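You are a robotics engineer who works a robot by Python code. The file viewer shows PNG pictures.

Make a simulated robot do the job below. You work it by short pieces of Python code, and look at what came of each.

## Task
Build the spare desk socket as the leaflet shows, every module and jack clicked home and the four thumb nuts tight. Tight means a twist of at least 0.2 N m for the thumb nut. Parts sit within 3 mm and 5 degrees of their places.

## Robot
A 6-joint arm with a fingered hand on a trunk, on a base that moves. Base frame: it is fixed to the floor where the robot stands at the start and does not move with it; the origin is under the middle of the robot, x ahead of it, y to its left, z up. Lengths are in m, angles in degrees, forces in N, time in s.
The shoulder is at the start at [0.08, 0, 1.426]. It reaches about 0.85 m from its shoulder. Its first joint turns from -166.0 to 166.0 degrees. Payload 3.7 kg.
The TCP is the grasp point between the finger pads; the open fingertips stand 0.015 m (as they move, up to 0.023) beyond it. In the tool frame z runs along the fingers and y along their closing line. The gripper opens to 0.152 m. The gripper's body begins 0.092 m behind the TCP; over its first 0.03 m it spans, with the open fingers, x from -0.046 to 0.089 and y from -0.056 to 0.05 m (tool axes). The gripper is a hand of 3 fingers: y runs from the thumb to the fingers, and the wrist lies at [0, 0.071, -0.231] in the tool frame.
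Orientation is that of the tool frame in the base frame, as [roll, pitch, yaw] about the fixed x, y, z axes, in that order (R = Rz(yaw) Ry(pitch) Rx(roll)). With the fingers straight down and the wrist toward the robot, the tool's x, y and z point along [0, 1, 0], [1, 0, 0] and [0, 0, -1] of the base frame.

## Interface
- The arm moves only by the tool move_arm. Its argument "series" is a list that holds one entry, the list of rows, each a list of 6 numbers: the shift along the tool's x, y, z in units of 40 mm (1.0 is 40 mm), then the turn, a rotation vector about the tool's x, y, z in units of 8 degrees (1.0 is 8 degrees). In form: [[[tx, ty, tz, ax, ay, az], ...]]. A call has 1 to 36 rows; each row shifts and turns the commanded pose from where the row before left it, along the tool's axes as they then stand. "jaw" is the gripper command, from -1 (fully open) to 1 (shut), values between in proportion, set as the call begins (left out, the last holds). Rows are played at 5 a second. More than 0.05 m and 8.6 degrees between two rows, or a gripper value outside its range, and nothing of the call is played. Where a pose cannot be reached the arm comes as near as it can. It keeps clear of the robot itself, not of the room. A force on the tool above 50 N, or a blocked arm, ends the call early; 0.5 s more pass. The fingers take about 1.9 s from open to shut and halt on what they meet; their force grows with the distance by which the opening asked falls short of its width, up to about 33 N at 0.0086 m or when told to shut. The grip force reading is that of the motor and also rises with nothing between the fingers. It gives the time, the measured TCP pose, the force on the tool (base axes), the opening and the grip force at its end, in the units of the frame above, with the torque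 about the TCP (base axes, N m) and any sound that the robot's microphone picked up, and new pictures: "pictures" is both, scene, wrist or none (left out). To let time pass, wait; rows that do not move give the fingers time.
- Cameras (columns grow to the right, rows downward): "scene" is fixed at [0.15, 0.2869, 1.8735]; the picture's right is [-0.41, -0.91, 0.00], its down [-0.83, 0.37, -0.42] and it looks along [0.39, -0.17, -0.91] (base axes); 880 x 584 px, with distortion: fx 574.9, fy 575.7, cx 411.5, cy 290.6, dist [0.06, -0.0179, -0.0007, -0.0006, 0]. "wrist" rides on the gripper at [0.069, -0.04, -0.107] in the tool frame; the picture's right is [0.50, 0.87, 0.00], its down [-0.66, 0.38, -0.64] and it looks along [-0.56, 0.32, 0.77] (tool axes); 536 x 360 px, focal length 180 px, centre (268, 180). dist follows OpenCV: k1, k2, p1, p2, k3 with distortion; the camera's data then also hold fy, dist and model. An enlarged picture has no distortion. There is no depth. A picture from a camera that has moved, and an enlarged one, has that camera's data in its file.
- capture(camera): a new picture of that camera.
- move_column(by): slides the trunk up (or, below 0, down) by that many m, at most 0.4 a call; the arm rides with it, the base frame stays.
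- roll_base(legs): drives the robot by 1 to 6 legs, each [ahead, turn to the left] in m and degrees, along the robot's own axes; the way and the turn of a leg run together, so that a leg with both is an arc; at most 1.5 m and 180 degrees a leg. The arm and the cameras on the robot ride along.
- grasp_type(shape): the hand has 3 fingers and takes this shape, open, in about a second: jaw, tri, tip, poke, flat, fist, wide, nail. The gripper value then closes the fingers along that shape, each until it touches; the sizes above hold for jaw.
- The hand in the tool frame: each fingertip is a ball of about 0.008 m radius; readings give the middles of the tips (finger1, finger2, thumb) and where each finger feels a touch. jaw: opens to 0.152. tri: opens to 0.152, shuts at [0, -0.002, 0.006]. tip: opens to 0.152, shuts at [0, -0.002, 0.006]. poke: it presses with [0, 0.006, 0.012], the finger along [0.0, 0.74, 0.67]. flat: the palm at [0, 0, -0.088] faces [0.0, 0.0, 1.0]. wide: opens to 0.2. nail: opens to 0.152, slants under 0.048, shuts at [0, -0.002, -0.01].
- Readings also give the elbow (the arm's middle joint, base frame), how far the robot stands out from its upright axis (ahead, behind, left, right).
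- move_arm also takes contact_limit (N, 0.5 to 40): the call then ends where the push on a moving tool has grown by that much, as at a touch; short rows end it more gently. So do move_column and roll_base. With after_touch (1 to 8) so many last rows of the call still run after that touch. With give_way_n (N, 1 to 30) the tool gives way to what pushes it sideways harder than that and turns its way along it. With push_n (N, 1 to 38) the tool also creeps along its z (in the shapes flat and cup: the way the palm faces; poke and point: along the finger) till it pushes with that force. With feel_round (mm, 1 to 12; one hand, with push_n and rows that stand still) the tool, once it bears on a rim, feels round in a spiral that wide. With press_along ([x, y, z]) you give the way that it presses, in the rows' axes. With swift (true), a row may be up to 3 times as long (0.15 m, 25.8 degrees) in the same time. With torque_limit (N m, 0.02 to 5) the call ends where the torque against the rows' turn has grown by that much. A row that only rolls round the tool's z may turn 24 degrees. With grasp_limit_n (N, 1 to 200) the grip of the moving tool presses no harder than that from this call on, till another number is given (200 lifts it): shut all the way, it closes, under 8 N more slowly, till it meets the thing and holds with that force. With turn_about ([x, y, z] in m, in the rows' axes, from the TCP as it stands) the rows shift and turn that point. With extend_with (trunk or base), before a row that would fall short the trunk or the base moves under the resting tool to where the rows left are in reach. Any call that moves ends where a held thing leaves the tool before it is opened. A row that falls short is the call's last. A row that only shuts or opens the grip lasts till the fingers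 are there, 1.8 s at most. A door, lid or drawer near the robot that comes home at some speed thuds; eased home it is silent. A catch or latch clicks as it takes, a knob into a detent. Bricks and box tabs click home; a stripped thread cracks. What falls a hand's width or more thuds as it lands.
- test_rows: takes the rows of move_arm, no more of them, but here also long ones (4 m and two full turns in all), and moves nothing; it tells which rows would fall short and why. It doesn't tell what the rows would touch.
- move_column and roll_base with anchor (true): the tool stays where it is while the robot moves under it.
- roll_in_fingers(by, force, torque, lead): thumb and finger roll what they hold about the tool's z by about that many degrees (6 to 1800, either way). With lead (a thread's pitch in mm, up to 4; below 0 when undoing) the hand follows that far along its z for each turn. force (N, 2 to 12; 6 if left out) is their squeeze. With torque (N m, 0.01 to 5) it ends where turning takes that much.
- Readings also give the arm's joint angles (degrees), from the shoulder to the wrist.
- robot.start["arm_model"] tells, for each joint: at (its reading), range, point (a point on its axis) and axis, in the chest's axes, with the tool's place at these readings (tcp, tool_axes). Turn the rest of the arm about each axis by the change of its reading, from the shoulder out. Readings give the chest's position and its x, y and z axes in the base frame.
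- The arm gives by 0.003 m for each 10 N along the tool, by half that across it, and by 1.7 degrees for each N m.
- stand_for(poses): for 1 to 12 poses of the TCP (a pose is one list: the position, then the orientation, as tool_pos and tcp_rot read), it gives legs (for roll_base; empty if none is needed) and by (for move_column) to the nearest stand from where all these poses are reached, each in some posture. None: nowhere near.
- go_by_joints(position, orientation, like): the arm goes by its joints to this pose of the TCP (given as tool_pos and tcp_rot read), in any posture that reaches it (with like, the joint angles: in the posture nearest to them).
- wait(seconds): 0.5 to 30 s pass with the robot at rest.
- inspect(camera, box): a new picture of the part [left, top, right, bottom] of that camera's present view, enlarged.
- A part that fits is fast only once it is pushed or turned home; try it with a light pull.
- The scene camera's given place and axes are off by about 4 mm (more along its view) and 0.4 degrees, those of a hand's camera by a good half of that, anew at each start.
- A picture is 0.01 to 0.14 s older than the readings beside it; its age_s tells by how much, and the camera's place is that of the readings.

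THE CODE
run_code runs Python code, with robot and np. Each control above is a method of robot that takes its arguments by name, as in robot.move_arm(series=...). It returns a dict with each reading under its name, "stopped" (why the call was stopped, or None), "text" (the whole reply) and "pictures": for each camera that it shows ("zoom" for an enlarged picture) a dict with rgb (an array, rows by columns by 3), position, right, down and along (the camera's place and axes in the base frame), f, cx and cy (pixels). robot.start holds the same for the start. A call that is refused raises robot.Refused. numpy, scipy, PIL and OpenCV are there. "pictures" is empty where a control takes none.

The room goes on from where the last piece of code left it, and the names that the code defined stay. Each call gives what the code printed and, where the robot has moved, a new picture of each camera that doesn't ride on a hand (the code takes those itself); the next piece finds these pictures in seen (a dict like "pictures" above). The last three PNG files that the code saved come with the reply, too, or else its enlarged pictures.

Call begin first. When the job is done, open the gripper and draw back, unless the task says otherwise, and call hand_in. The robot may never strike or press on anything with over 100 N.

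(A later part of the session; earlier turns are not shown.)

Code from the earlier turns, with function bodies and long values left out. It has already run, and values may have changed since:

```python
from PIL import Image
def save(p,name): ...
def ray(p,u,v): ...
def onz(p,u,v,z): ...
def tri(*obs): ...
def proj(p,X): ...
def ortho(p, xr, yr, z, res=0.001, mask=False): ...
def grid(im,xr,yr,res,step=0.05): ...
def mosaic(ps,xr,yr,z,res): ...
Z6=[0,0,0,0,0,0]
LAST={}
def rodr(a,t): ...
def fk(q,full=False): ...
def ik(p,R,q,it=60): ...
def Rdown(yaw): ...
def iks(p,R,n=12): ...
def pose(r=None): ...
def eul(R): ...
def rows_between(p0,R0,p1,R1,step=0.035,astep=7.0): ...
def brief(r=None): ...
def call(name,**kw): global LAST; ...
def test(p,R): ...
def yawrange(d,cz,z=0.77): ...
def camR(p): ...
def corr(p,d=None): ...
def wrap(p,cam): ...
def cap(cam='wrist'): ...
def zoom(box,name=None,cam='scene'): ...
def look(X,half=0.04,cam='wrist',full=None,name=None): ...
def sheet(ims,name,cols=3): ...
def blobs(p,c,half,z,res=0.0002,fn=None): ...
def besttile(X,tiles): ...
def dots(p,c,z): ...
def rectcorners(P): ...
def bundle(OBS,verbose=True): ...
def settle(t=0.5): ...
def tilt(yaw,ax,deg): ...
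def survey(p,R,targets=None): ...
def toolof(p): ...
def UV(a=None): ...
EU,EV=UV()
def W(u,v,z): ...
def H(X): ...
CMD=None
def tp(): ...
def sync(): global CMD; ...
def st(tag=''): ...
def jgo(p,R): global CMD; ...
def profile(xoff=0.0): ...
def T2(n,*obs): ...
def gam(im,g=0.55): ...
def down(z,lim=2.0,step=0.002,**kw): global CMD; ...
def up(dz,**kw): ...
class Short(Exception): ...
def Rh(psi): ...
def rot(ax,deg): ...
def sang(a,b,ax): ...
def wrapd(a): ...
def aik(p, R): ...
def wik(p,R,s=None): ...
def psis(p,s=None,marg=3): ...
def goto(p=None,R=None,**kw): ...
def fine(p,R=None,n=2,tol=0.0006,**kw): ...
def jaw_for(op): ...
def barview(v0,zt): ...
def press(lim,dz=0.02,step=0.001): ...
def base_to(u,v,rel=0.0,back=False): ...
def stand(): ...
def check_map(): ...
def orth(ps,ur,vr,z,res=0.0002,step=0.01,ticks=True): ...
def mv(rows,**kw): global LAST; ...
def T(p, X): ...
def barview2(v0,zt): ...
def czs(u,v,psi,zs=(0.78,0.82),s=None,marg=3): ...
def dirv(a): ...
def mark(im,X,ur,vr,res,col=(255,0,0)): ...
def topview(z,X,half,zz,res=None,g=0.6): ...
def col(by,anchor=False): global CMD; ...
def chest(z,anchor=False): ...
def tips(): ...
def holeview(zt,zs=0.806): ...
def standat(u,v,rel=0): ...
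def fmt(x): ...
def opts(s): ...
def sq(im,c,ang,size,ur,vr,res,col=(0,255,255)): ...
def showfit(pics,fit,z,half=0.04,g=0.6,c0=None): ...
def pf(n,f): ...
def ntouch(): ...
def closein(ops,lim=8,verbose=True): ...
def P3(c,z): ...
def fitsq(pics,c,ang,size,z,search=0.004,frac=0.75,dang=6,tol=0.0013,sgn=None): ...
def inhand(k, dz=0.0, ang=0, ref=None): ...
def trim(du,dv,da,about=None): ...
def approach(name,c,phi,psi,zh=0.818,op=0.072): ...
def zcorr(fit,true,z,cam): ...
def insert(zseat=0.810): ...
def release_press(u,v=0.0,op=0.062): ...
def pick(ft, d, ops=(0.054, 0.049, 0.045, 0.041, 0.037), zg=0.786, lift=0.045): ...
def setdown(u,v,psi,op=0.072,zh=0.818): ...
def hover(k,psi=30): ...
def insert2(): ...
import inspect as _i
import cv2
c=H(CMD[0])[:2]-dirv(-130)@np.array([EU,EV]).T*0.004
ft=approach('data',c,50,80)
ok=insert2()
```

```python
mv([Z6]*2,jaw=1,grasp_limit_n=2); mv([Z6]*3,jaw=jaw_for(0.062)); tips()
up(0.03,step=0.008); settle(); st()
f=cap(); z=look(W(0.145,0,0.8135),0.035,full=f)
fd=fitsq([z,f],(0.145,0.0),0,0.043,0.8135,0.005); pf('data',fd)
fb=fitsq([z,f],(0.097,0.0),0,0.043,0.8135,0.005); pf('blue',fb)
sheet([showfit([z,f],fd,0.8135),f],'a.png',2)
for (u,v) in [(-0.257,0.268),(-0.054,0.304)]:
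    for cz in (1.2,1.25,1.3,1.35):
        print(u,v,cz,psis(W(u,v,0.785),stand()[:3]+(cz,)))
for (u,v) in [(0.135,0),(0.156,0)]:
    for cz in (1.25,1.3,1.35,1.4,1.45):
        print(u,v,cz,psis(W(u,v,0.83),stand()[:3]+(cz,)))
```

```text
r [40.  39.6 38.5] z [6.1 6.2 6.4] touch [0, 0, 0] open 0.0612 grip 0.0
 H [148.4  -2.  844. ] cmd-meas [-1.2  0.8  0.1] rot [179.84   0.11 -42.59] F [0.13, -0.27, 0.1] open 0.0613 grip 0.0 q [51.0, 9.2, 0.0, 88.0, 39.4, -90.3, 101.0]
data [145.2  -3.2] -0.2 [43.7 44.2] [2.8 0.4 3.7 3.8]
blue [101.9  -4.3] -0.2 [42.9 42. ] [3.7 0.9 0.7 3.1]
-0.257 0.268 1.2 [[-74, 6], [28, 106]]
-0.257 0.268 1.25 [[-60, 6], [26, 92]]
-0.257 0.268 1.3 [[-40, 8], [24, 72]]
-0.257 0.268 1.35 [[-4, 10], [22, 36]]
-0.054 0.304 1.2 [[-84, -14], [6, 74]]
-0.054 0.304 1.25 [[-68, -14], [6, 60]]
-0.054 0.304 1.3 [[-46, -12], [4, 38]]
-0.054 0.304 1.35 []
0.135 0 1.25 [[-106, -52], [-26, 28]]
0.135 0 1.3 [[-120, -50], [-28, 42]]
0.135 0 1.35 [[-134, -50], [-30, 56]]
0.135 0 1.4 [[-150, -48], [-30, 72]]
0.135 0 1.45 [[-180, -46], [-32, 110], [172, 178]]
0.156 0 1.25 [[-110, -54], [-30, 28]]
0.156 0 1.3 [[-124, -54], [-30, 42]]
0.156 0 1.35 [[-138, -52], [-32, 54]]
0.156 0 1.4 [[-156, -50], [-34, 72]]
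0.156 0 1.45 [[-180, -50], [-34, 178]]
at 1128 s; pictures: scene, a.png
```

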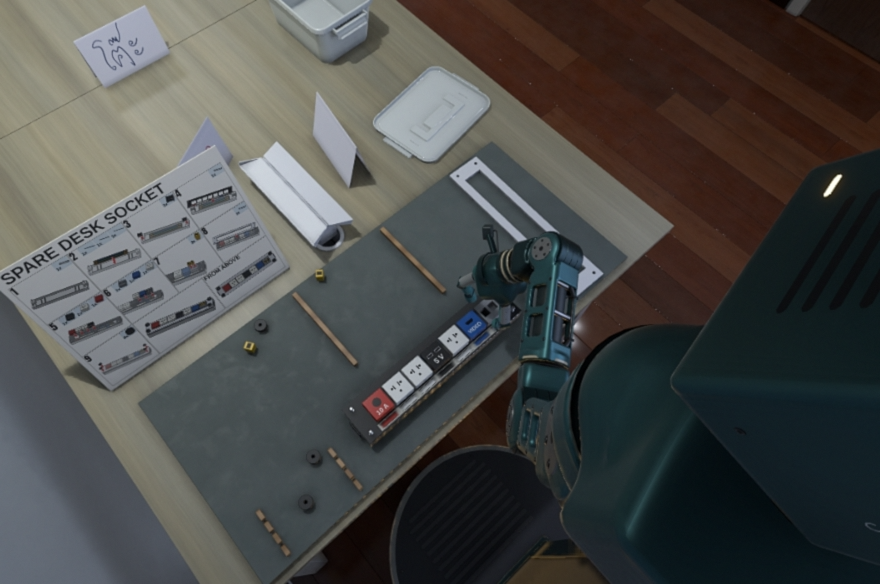

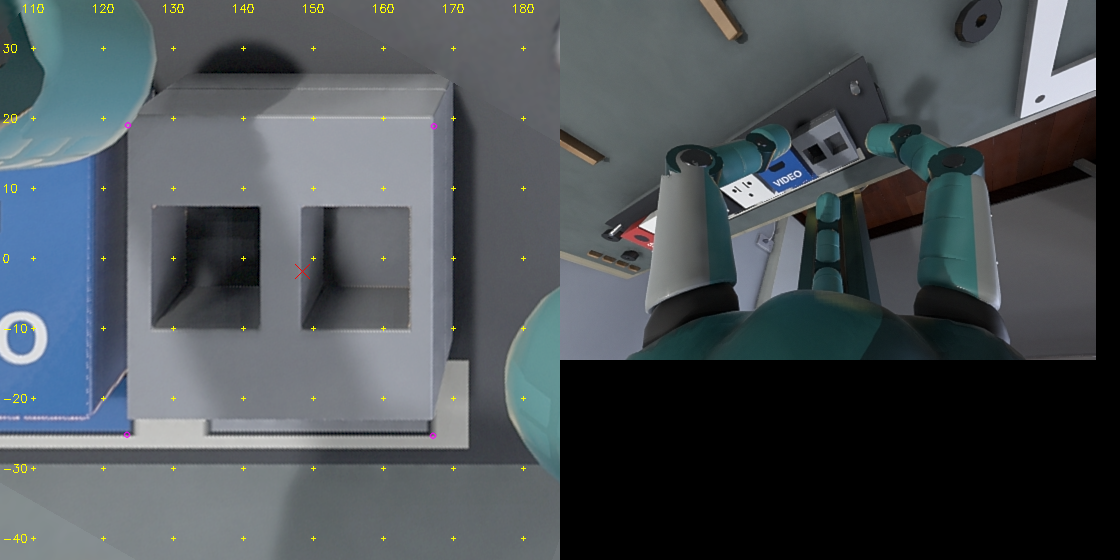

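```python
goto(np.r_[CMD[0][:2],0.92],step=0.02)
goto(W(-0.02,0.14,0.93),Rh(45),step=0.025,astep=5,jaw=jaw_for(0.036))
chest(1.29,True); settle(); sync()
goto(W(-0.08,0.25,0.93),Rh(45),step=0.02); settle(); st()
f1=cap()
goto(W(-0.2,0.24,0.93),Rh(55),step=0.02); settle(); st()
f2=cap(); s=cap('scene')
sheet([cv2.resize(gam(f1['rgb'],0.8),None,fx=1.5,fy=1.5),cv2.resize(gam(f2['rgb'],0.8),None,fx=1.5,fy=1.5)],'a.png',2)
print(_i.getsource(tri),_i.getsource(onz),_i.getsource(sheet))
```

```text
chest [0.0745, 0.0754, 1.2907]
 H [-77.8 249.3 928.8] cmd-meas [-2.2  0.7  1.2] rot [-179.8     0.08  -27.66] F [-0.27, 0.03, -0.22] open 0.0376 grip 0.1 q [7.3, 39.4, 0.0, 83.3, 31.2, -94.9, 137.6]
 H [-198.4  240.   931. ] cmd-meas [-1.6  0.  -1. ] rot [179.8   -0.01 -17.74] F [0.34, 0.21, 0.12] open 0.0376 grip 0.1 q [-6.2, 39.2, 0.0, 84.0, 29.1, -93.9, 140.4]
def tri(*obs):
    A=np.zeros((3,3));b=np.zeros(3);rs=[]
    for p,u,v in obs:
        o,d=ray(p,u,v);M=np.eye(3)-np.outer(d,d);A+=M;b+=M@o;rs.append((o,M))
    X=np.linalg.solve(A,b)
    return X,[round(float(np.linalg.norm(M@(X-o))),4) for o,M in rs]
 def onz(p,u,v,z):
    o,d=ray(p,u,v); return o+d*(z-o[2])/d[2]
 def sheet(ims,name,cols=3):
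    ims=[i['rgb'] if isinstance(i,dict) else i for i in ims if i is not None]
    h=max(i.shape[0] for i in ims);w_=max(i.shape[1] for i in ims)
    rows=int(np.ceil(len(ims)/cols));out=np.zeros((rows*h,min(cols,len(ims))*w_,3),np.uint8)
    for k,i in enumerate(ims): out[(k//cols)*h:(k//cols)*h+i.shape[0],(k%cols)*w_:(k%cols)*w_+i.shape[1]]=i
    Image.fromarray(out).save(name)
at 1139 s; pictures: scene, a.png
```

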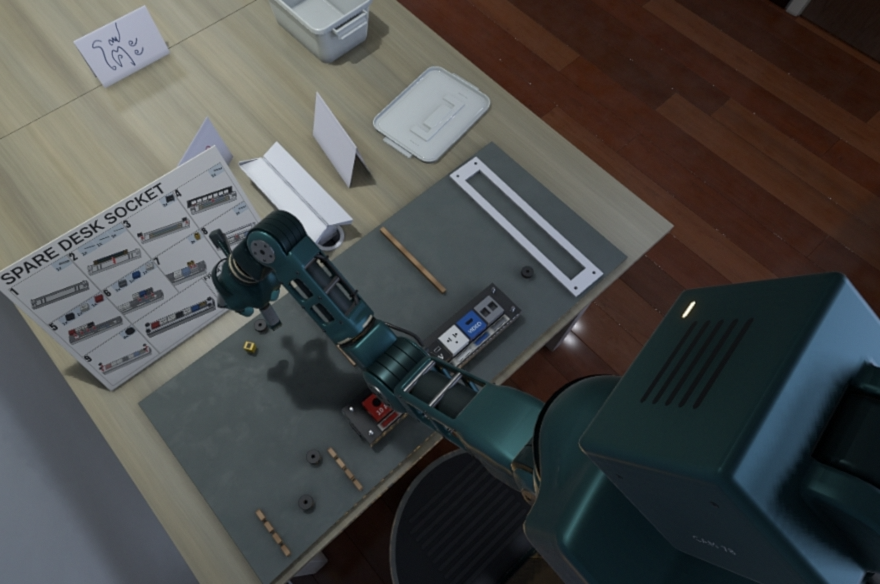

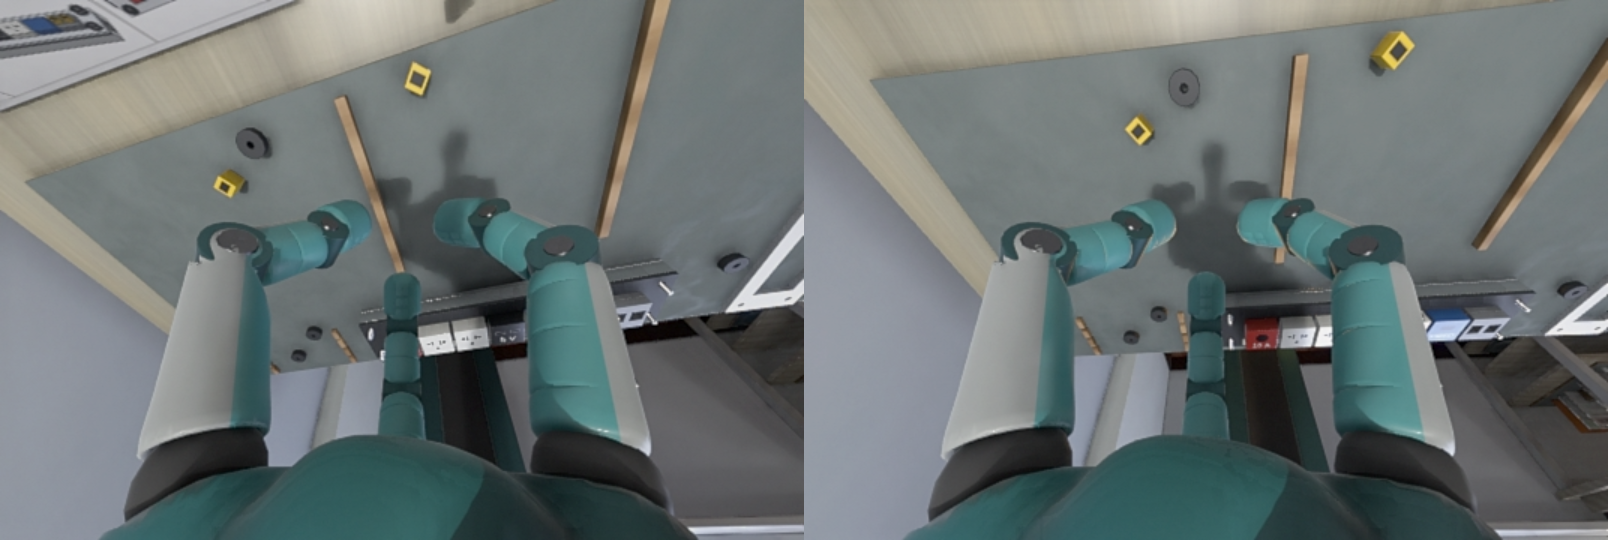

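```python
a=zoom([225,125,375,265],'a.png','scene')
from scipy.optimize import least_squares
BL=onz(s,108,389,0.757);BR=onz(s,288,267,0.757);print(H(BL),H(BR))
o,d=ray(s,213,146); e=(BR-BL)/np.linalg.norm(BR-BL)
t=((BR-o)@e)/(d@e); print('TR',H(o+t*d))
for zz in np.arange(0.76,1.05,0.04):
    X=onz(s,213,146,zz); print(zz.round(2),H(X).round(3),((X-BR)@e).round(4))
print('base',H(onz(s,330,238,0.76)))
for zz in (0.76,0.8,0.85,0.9):
    print(zz,[H(onz(s,*p,zz))[:2].round(3) for p in [(352,221),(317,247),(240,165),(277,142)]])
```

```text
[-0.51060995  0.3864937   0.757     ] [-0.09005742  0.37273549  0.757     ]
TR [-0.08493944  0.52917884  1.01058191]
0.76 [-0.03   0.748  0.76 ] 0.048
0.8 [-0.039  0.713  0.8  ] 0.0403
0.84 [-0.047  0.678  0.84 ] 0.0327
0.88 [-0.056  0.643  0.88 ] 0.025
0.92 [-0.065  0.608  0.92 ] 0.0174
0.96 [-0.074  0.573  0.96 ] 0.0097
1.0 [-0.083  0.538  1.   ] 0.002
1.04 [-0.091  0.503  1.04 ] -0.0056
base [0.02259974 0.36802071 0.76      ]
0.76 [array([0.087, 0.37 ]), array([-0.013,  0.369]), array([-0.013,  0.662]), array([0.092, 0.659])]
0.8 [array([0.074, 0.348]), array([-0.023,  0.348]), array([-0.023,  0.63 ]), array([0.079, 0.628])]
0.85 [array([0.058, 0.322]), array([-0.034,  0.321]), array([-0.035,  0.59 ]), array([0.062, 0.588])]
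0.9 [array([0.042, 0.295]), array([-0.046,  0.294]), array([-0.046,  0.55 ]), array([0.046, 0.548])]
at 1139 s; pictures: a.png
```

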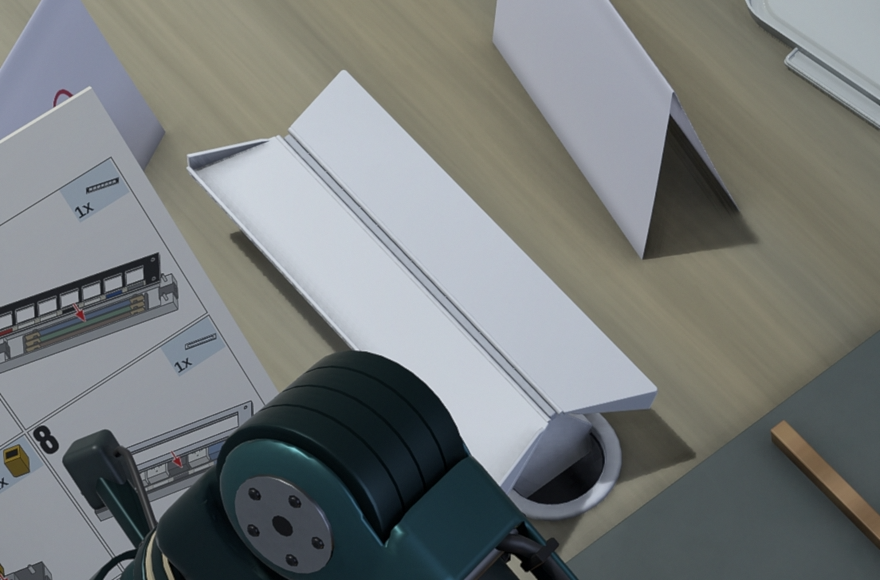

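```python
print(H(onz(a,693,456,0.757)),H(onz(a,655,400,0.757)),H(onz(a,655,400,0.80)))
def jview(name,c,phi,z=0.780,search=0.005,out='a.png'):
    f=cap(); zz=look(P3(c,z),0.02,full=f)
    ft=fitsq([zz,f],c,phi,(0.0145,0.0165),z,search,dang=8); pf(name,ft)
    h=0.025;ur=(c[0]-h,c[0]+h);vr=(c[1]-h,c[1]+h);res=0.00009
    im=np.ascontiguousarray(gam(orth([zz,f],ur,vr,z,res,step=0.005),0.8))
    a=np.radians(ft[1]);n=np.array([np.cos(a),np.sin(a)]);t=np.array([-n[1],n[0]])
    for sx in(-1,1):
        for sy in(-1,1):
            P=ft[0]+n*sx*ft[2][0]/2+t*sy*ft[2][1]/2;cv2.circle(im,(int((P[0]-ur[0])/res),int((vr[1]-P[1])/res)),3,(255,0,255),1)
    sheet([im,f],out,2); return ft,f
goto(W(-0.2555,0.270,0.85),Rh(65),step=0.015)
goto(W(-0.2555,0.270,0.812),Rh(65),step=0.005,contact_limit=2); settle(); st()
ft,f=jview('jackA',(-0.2575,0.2685),35)
```

```text
[0.08021013 0.32878484 0.757     ] [0.08708972 0.36955838 0.757     ] [0.07316023 0.3465714  0.8       ]
 H [-254.1  269.   813.4] cmd-meas [-1.4  1.  -1.4] rot [179.87   0.34  -7.53] F [-0.14, 0.03, -0.15] open 0.0376 grip 0.1 q [-11.1, 45.3, 0.0, 45.6, 34.2, -69.2, 119.2]
jackA [-258.2  266.8] 33.6 [13.2 17.4] [2.1 0.6 2.3 3.8]
at 1144 s; pictures: scene, a.png
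```

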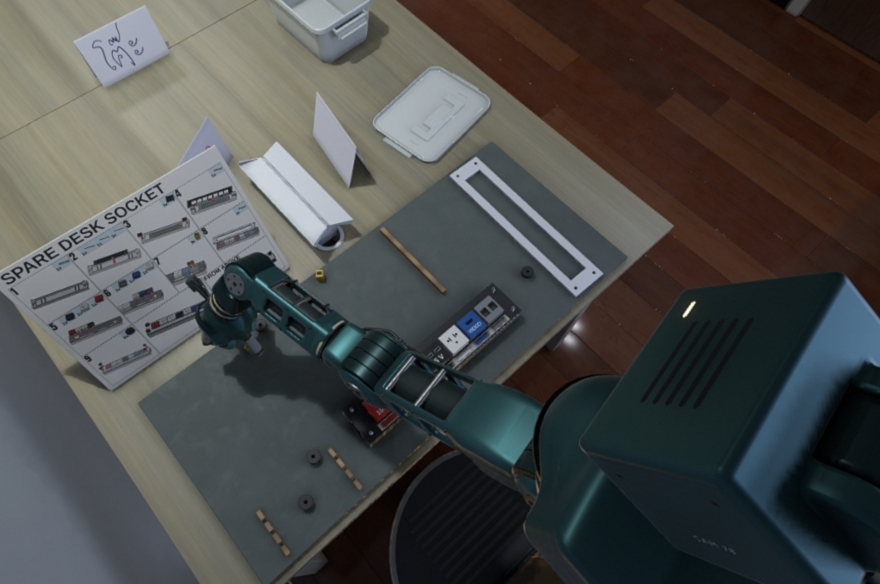

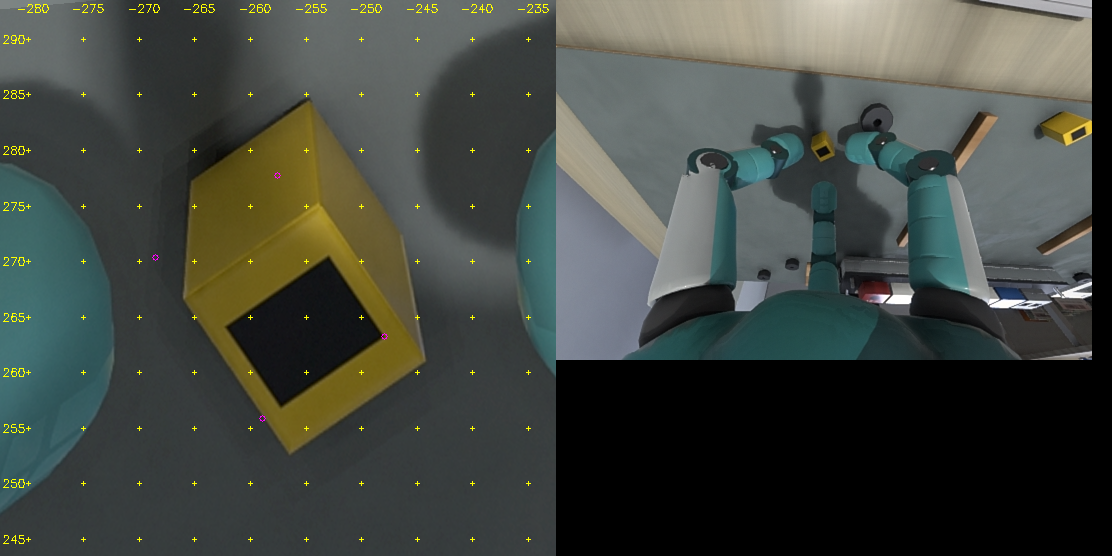

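```python
def jfit(pics,c,z,h=0.016):
    ur=(c[0]-h,c[0]+h);vr=(c[1]-h,c[1]+h);res=0.00005
    im=orth(pics,ur,vr,z,res,ticks=False).astype(np.float32)
    y=cv2.GaussianBlur((im[...,0]+im[...,1])/2-im[...,2],(0,0),2)   # yellowness
    ym=(y>0.5*np.percentile(y[y>15],60)).astype(np.uint8)
    n,lab,stt,cen=cv2.connectedComponentsWithStats(1-ym)
    best=None
    for k in range(1,n):
        A=stt[k,4]*res*res*1e6
        x,yy,w_,hh=stt[k,:4]
        if 55<A<140 and x>0 and yy>0 and x+w_<ym.shape[1] and yy+hh<ym.shape[0]: best=k
    if best is None: return None
    cnt=max(cv2.findContours((lab==best).astype(np.uint8),cv2.RETR_EXTERNAL,cv2.CHAIN_APPROX_NONE)[0],key=len)[:,0].astype(float)
    P=np.c_[ur[0]+cnt[:,0]*res,vr[1]-cnt[:,1]*res]
    (cx,cy),(a,b),an=cv2.minAreaRect((P*1e3).astype(np.float32))
    if a<b: a,b=b,a;an+=90
    return np.array([cx,cy])*1e-3,(an+90)%180-90,np.array([a,b])*1e-3
def jview(name,c,phi,z,out='a.png',h=0.025):
    f=cap(); zz=look(P3(c,z),0.02,full=f)
    j=jfit([zz,f],c,z); 
    if j is not None:
        j=fitsq([zz,f],j[0],j[1],(0.011,0.0085),z,0.0012,dang=3); 
        j=(j[0],phi+(j[1]-phi+90)%180-90,j[2],j[3]); print(name,(j[0]*1e3).round(2),round(j[1],1),(j[2]*1e3).round(2),'tcp',(H(tp()[0])*1e3).round(1),'cam',(H(f['position'])*1e3).round(1))
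    ur=(c[0]-h,c[0]+h);vr=(c[1]-h,c[1]+h);res=h/280
    im=np.ascontiguousarray(gam(orth([zz,f],ur,vr,z,res,step=0.005),0.8))
    if j is not None:
      a=np.radians(j[1]);n=np.array([np.cos(a),np.sin(a)]);t=np.array([-n[1],n[0]])
      for sx in(-1,1):
        for sy in(-1,1):
            P=j[0]+n*sx*j[2][0]/2+t*sy*j[2][1]/2;cv2.circle(im,(int((P[0]-ur[0])/res),int((vr[1]-P[1])/res)),3,(255,0,255),1)
    sheet([im,f],out,2); return j,f,zz
j,f,zz=jview('A',(-0.255,0.265),35,0.7825,'b.png')
p,R=tp(); d=P3(j[0],0)-dirv(j[1])*0.0023-np.r_[p[:2],0]
print(d)
goto(CMD[0]+d,Rh(j[1]+30))
r=goto(np.r_[CMD[0][:2],0.795],step=0.003,contact_limit=2); settle(); st()
j2,f,zz=jview('A',j[0],35,0.7825)
```

```text
A [-255.24  265.22] 34.4 [11.   8.7] tcp [-254.1  269.   813.4] cam [-260.4  348.8  919.2]
[-0.00573159  0.00141833  0.        ]
 H [-255.2  264.8  795.5] cmd-meas [-3.4  0.1 -0.5] rot [179.91   0.23  -8.29] F [0.2, -0.31, -0.24] open 0.0376 grip 0.2 q [-11.5, 44.3, 0.0, 43.8, 34.5, -66.1, 118.5]
A [-253.65  266.41] 34.5 [11.   8.7] tcp [-255.2  264.8  795.5] cam [-260.5  344.5  901.5]
at 1147 s; pictures: scene, b.png, a.png
```

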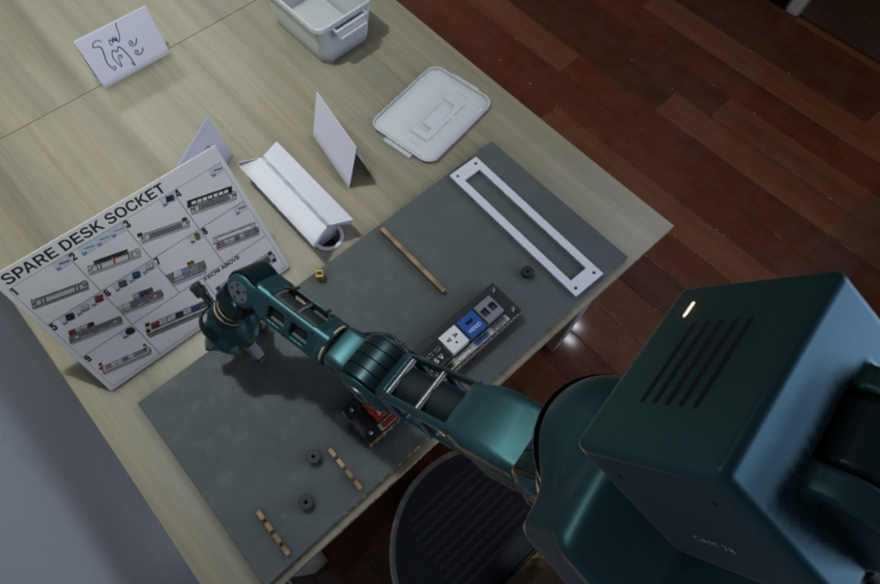

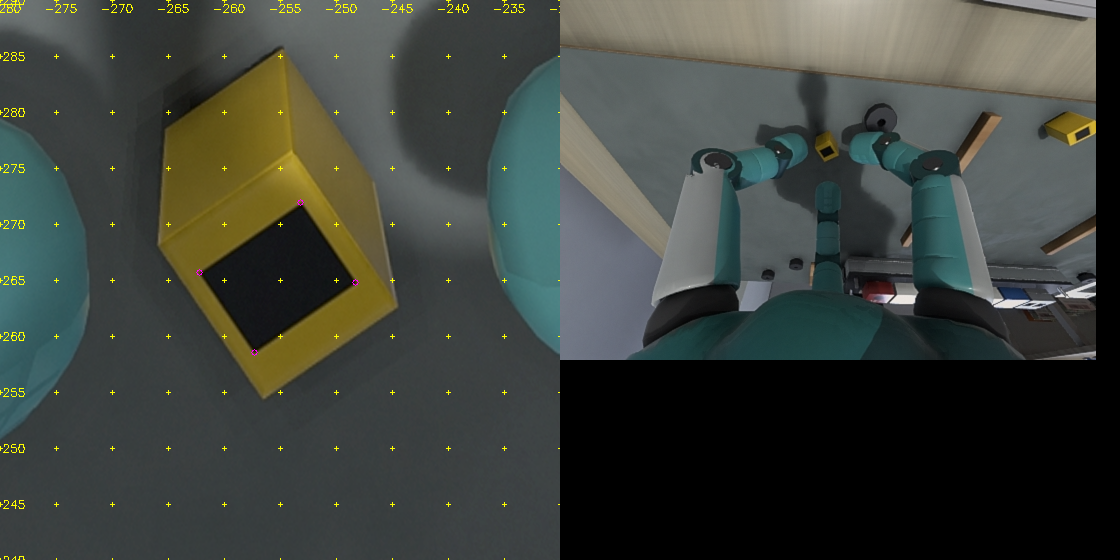

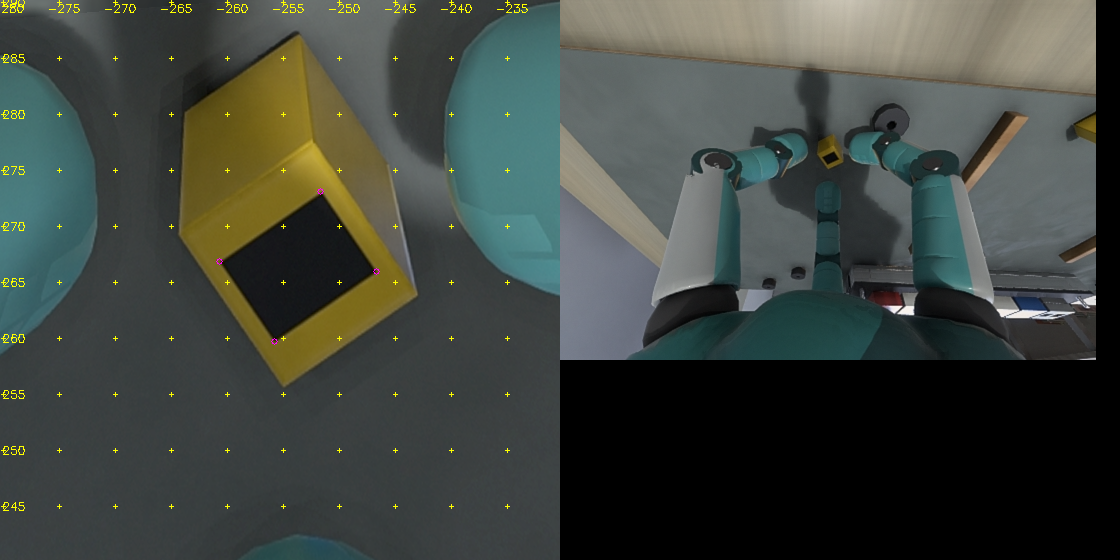

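```python
r=goto(np.r_[CMD[0][:2],0.7825],step=0.002,contact_limit=2); settle(); st(); assert not r['stopped']
closein((0.028,0.024,0.020,0.016,0.012),lim=6)
j,f,zz=jview('A',j2[0],35,0.7825,'b.png')
up(0.03,step=0.006); settle(); tips(); p,R=st()
j,f,zz=jview('A',H(p)[:2],35,p[2])
```

```text
H [-257.6  264.7  783.8] cmd-meas [-1.   0.3 -1.3] rot [179.88   0.25  -8.33] F [-0.1, 0.26, -0.02] open 0.0376 grip 0.0 q [-11.5, 45.3, 0.0, 39.2, 35.5, -63.1, 116.2]
0.028  r [21.1 22.  21.9] z [6.2 6.4 5.5] touch [0, 0, 0] open 0.0266 grip 0.1
0.024  r [19.6 20.4 19.9] z [6.5 6.6 5.9] touch [0, 0, 0] open 0.0241 grip 0.1
0.02  r [17.2 15.4 16.8] z [4.6 4.8 5.6] touch [1, 1, 1] open 0.0202 grip 2.2
  r [15.6 14.1 16. ] z [4.7 4.  5.8] touch [1, 1, 1] open 0.0178 grip 6.2
A [-256.61  265.41] 21.3 [11.2  8.9] tcp [-257.6  264.5  783.7] cam [-262.8  344.3  889.6]
  r [15.6 14.1 16. ] z [4.7 4.  5.8] touch [1, 1, 1] open 0.0179 grip 6.2
 H [-256.2  264.3  815.8] cmd-meas [-2.4  0.7 -3.3] rot [179.87   0.32  -8.33] F [0.0, -0.09, 0.1] open 0.0179 grip 6.2 q [-11.5, 43.7, 0.0, 49.0, 33.5, -69.9, 121.3]
A [-255.43  266.06] 20.8 [11.   8.8] tcp [-256.2  264.3  815.8] cam [-261.4  344.2  921.6]
at 1156 s; pictures: scene, b.png, a.png
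```

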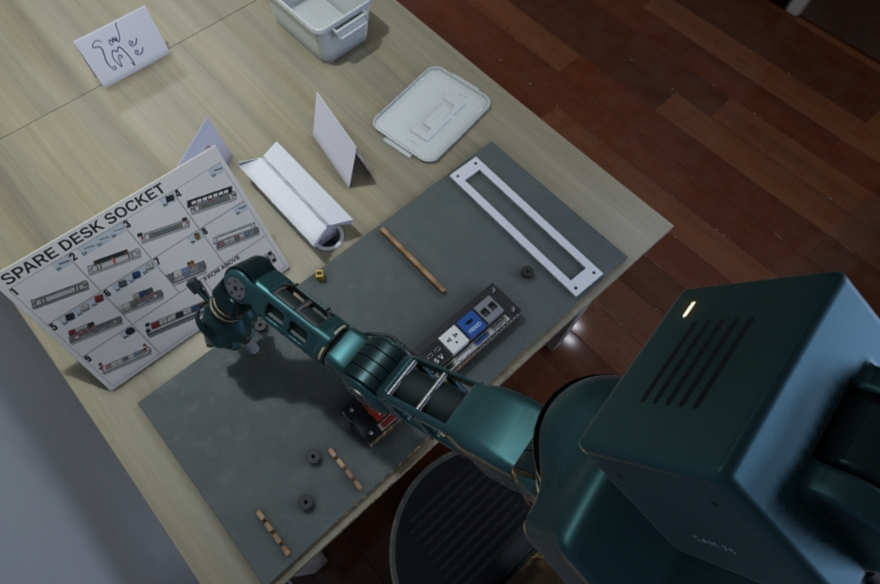

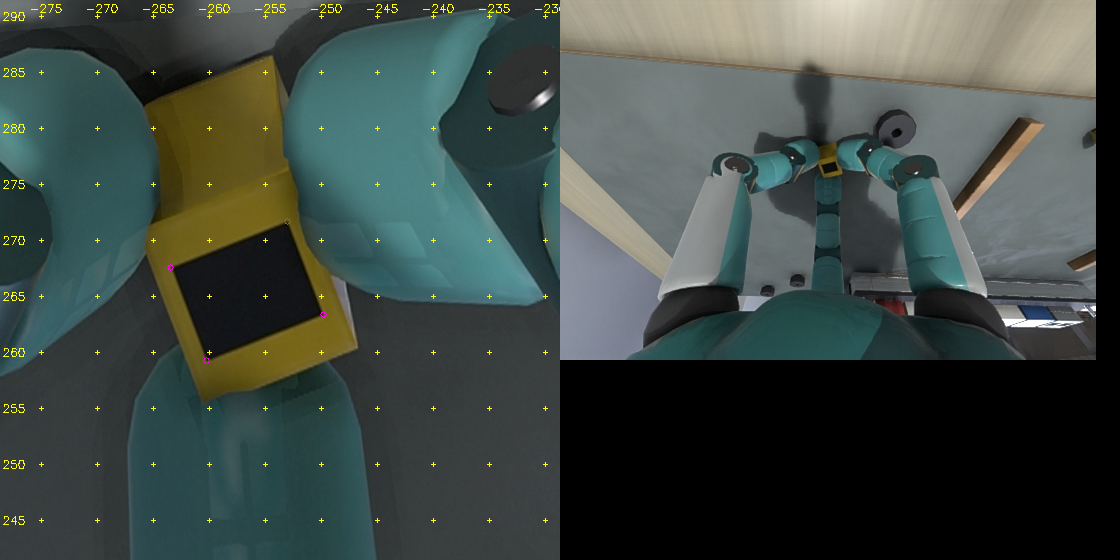

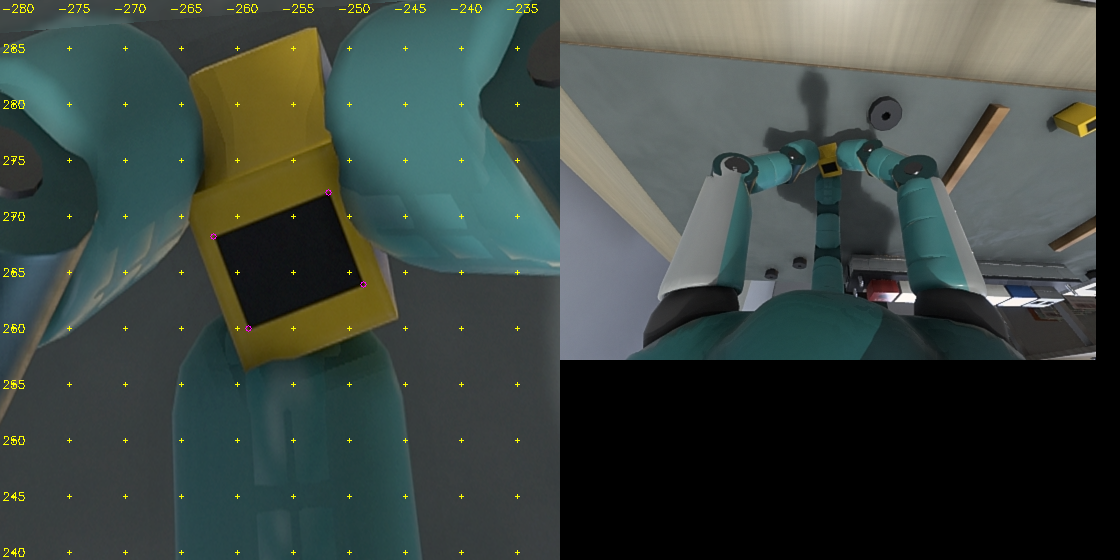

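```python
goto(np.r_[CMD[0][:2],0.86],step=0.012)
goto(W(-0.02,0.14,0.87),Rh(48),step=0.02,astep=4); tips()
chest(1.39,True); settle(); sync()
goto(W(0.1335,-0.001,0.865),Rh(43.6),step=0.02); tips()
goto(W(0.1335,-0.001,0.842),step=0.005); settle(); p,R=st()
def pocketview(k,zj=None,ZM=0.8135):
    p,R=tp(); uc=0.145+(-0.0105 if k==0 else 0.0105)
    zj=p[2] if zj is None else zj
    j,f,zz=jview('jack',H(p)[:2]+[0.001,0.001],0,zj,'b.png')
    z2=look(W(uc,0.003,ZM),0.025,full=f)
    ur=(0.115,0.175);vr=(-0.02,0.03);res=0.00007
    im=np.ascontiguousarray(gam(orth([z2,f],ur,vr,ZM,res,step=0.005),0.6))
    if j is not None:
      a=np.radians(j[1]);n=np.array([np.cos(a),np.sin(a)]);t=np.array([-n[1],n[0]])
      for sx in(-1,1):
        for sy in(-1,1):
            P=j[0]+n*sx*0.0146/2+t*sy*0.0167/2;cv2.circle(im,(int((P[0]-ur[0])/res),int((vr[1]-P[1])/res)),3,(255,0,255),1)
    Image.fromarray(im).save('a.png'); return j,f,z2
j,f,z2=pocketview(0)
```

```text
r [15.6 14.1 16.1] z [4.7 4.  5. ] touch [1, 1, 1] open 0.0179 grip 6.1
chest [0.0752, 0.075, 1.3907]
  r [15.6 14.1 16.1] z [4.7 4.  5. ] touch [1, 1, 1] open 0.0185 grip 5.7
 H [133.1  -1.5 841.2] cmd-meas [0.4 0.5 0.8] rot [179.76  -0.12 -28.78] F [-0.31, 0.07, 0.13] open 0.0186 grip 5.9 q [49.7, 10.1, 0.0, 90.3, 40.5, -100.4, 93.4]
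jack [134.47  -0.33] -1.8 [11.   8.7] tcp [133.1  -1.5 841.2] cam [155.4  74.7 947.5]
at 1169 s; pictures: scene, b.png, a.png
```

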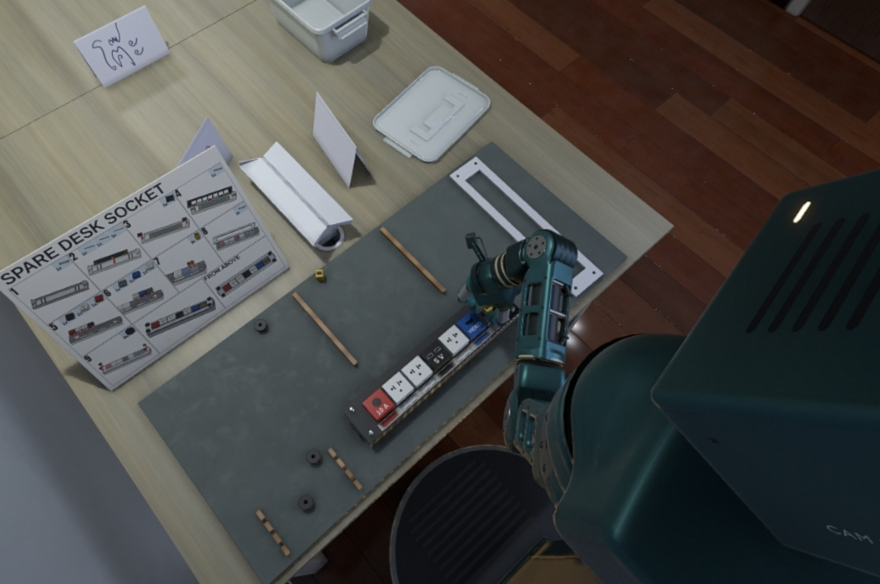

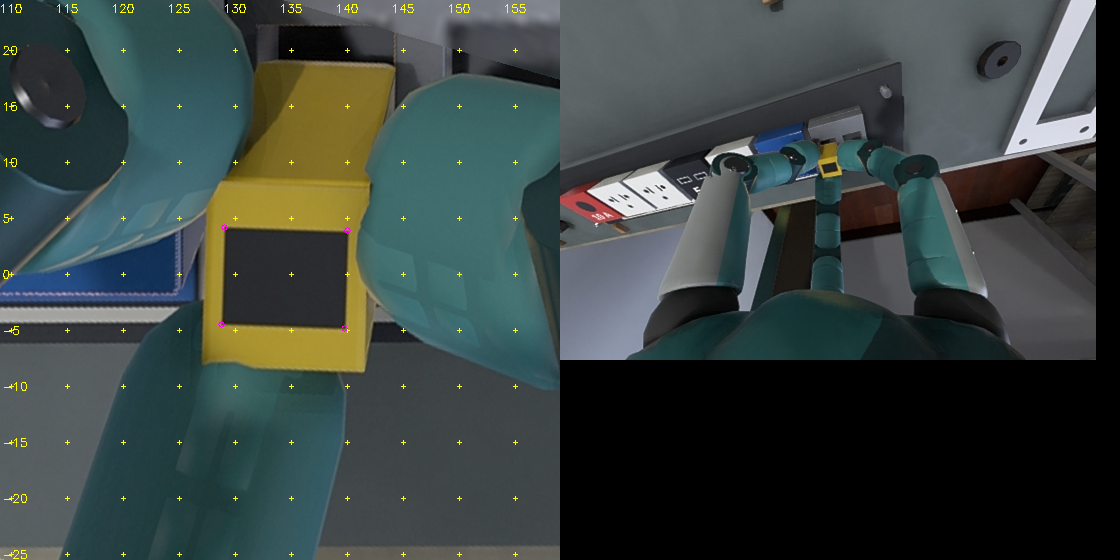

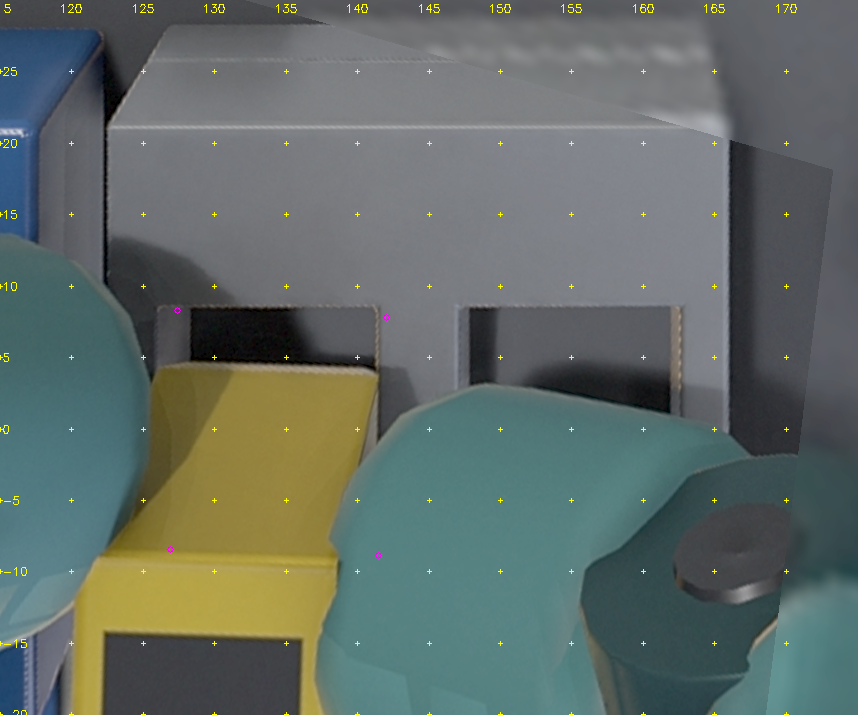

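```python
trim(-1.2,0.0,1.7)
goto(CMD[0]-[0,0,0.0055],step=0.002); settle(); st()
j,f,z2=pocketview(0)
```

```text
H [131.2  -0.3 837.3] cmd-meas [ 1.1 -0.7 -0.8] rot [179.74  -0.2  -27.44] F [-0.01, 0.28, -0.01] open 0.0178 grip 5.5 q [49.4, 10.2, 0.0, 89.1, 40.4, -100.4, 91.8]
jack [132.55   1.12] -1.5 [11.   8.7] tcp [131.2  -0.3 837.3] cam [151.6  76.3 943.7]
at 1171 s; pictures: scene, b.png, a.png
```

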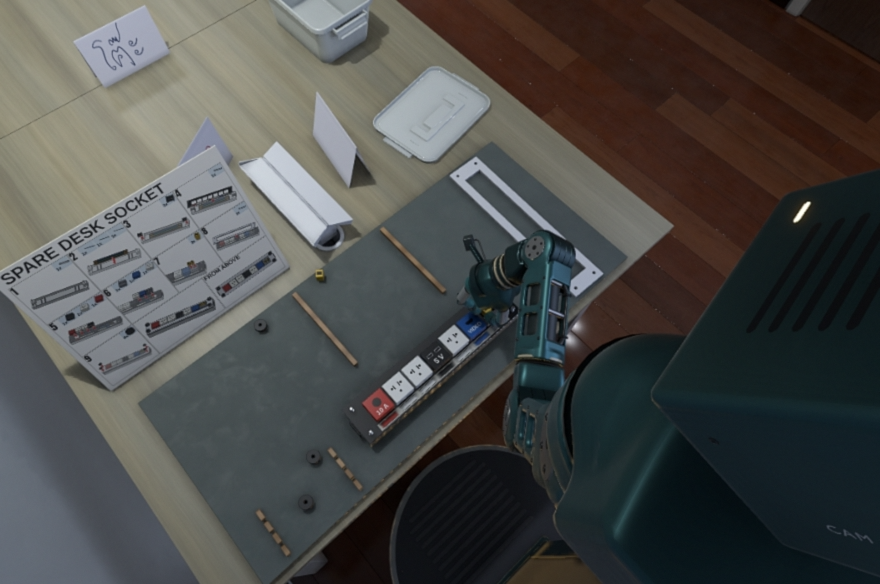

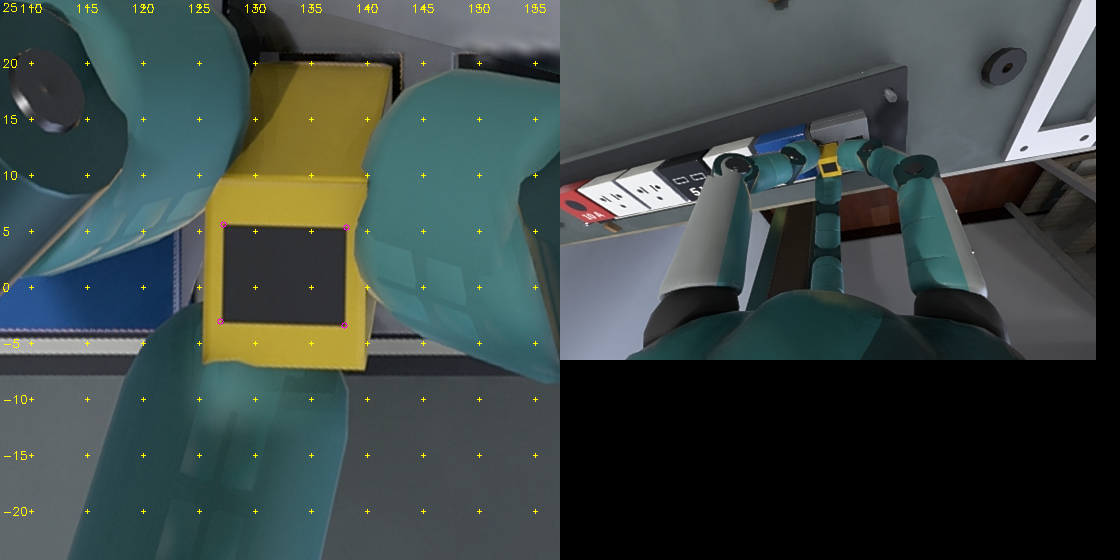

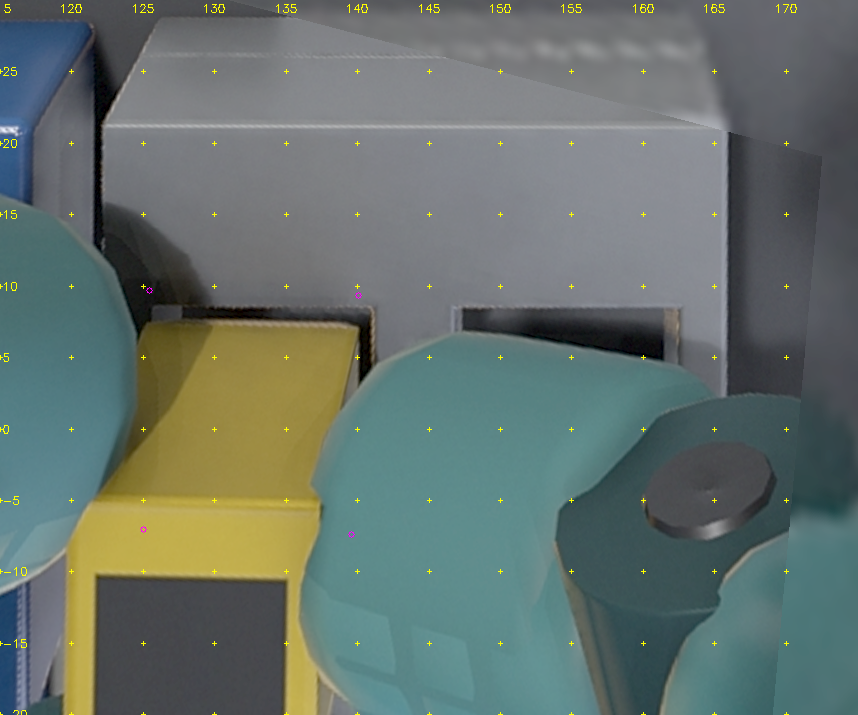

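```python
trim(0.5,-0.2,1.1)
r=down(0.8285,1.5,0.0006); settle(); st(); tips(); print(LAST.get('mean force'))
j,f,z2=pocketview(0)
```

```text
stop: stopped in row 14: the force on the tool changed by as much as was asked; the commanded pose now lies on the row's line, as far along as the tool got
 H [132.4  -1.3 828.4] cmd-meas [ 0.1 -0.   0. ] rot [179.77  -0.16 -26.39] F [-0.15, -0.68, 1.15] open 0.0177 grip 5.9 q [49.5, 10.4, 0.0, 87.1, 40.2, -99.7, 89.8]
  r [15.6 14.1 15.6] z [4.7 4.  5.7] touch [1, 1, 1] open 0.0177 grip 5.9
[-0.15, -0.68, 1.15]
jack [133.58   0.15] -1.4 [11.   8.7] tcp [132.4  -1.3 828.4] cam [151.5  75.7 934.7]
at 1177 s; pictures: scene, b.png, a.png
```

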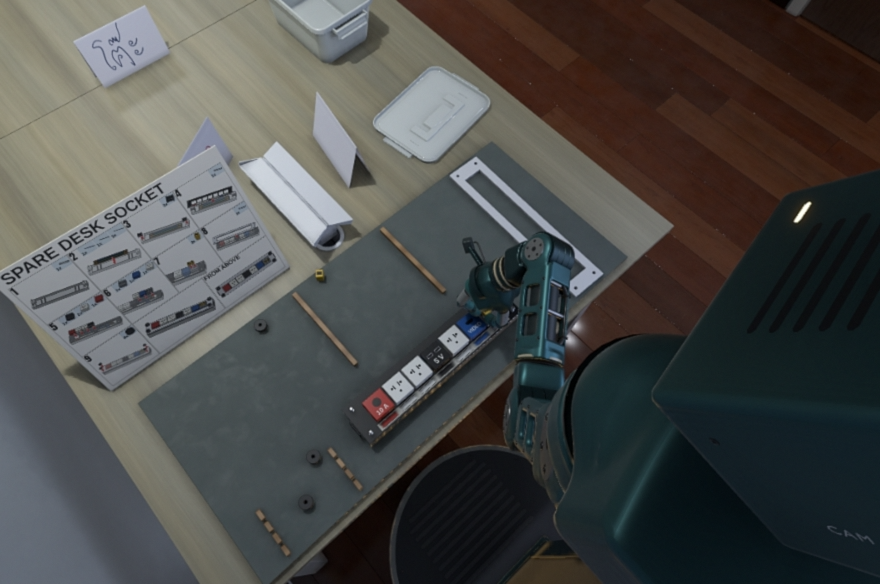

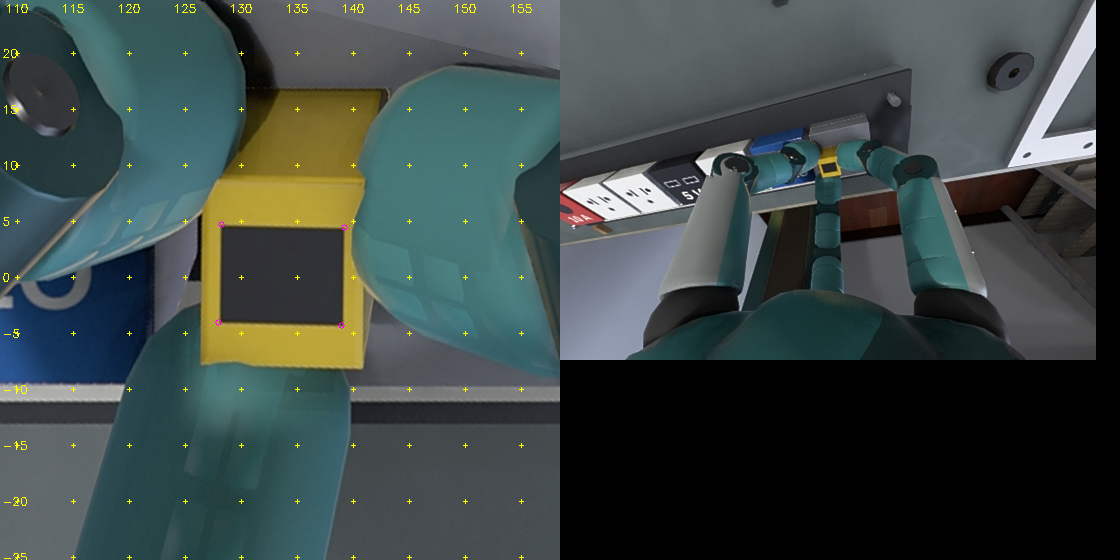

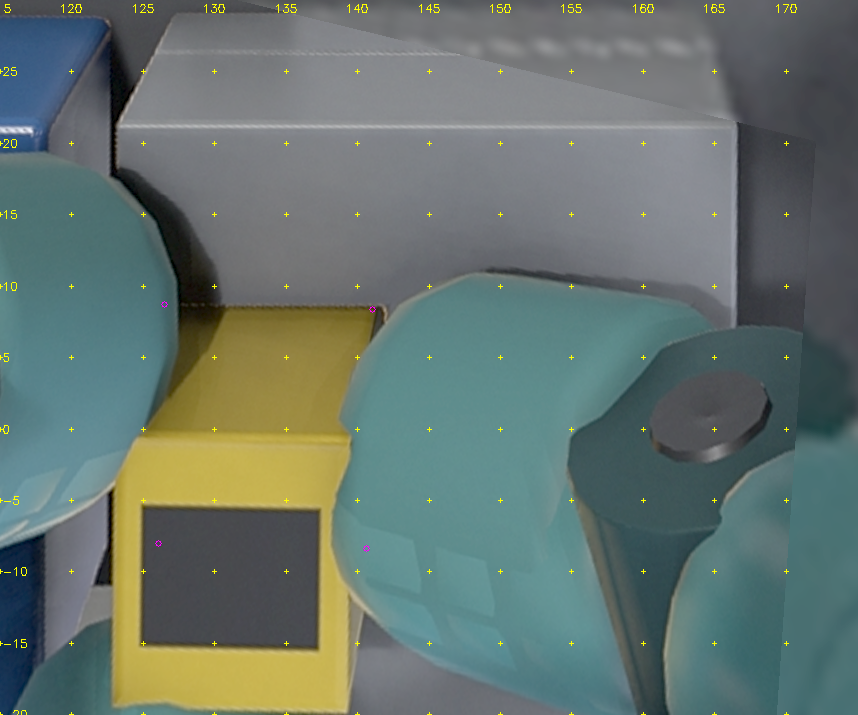

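```python
mv([Z6]*2,jaw=1,grasp_limit_n=2); mv([Z6]*3,jaw=jaw_for(0.027)); tips()
up(0.024,step=0.006); trim(1.3,1.3,0)
mv([Z6]*4,jaw=1,grasp_limit_n=4); settle(); tips(); st()
p=press(8,0.026,0.0008)
up(0.02); settle(); st()
mv([Z6]*3,jaw=jaw_for(0.04))
j,f,zz=jview('jack',(0.134,0),0,0.820,h=0.035)
```

```text
r [19.9 20.3 21.7] z [6.  4.3 4.9] touch [1, 0, 0] open 0.0281 grip 0.0
  r [8.2 7.1 8.1] z [6.5 7.1 7. ] touch [0, 0, 0] open 0.0 grip 3.8
 H [133.7   0.6 852.5] cmd-meas [ 0.1 -0.6 -0.1] rot [179.8   -0.2  -26.35] F [-0.04, 0.13, 0.09] open 0.0 grip 3.8 q [49.6, 10.9, 0.0, 91.5, 40.9, -103.5, 93.0]
   >> heard: snap
stop: stopped in row 19: the force on the tool changed by as much as was asked; the commanded pose now lies on the row's line, as far along as the tool got
press 8 [135.1  -0.9 840.8] [-0.03, -0.11, 1.03] None None
 H [134.   -1.1 860.4] cmd-meas [1.1 0.2 0.4] rot [179.76  -0.12 -26.36] F [-0.23, 0.18, 0.28] open 0.0 grip 3.5 q [49.6, 11.0, 0.0, 93.2, 41.2, -104.9, 94.2]
jack [133.54  -3.64] 0.1 [11.4  8.9] tcp [134.   -1.1 860.4] cam [153.1  76.  966.7]
at 1191 s; pictures: scene, a.png
```

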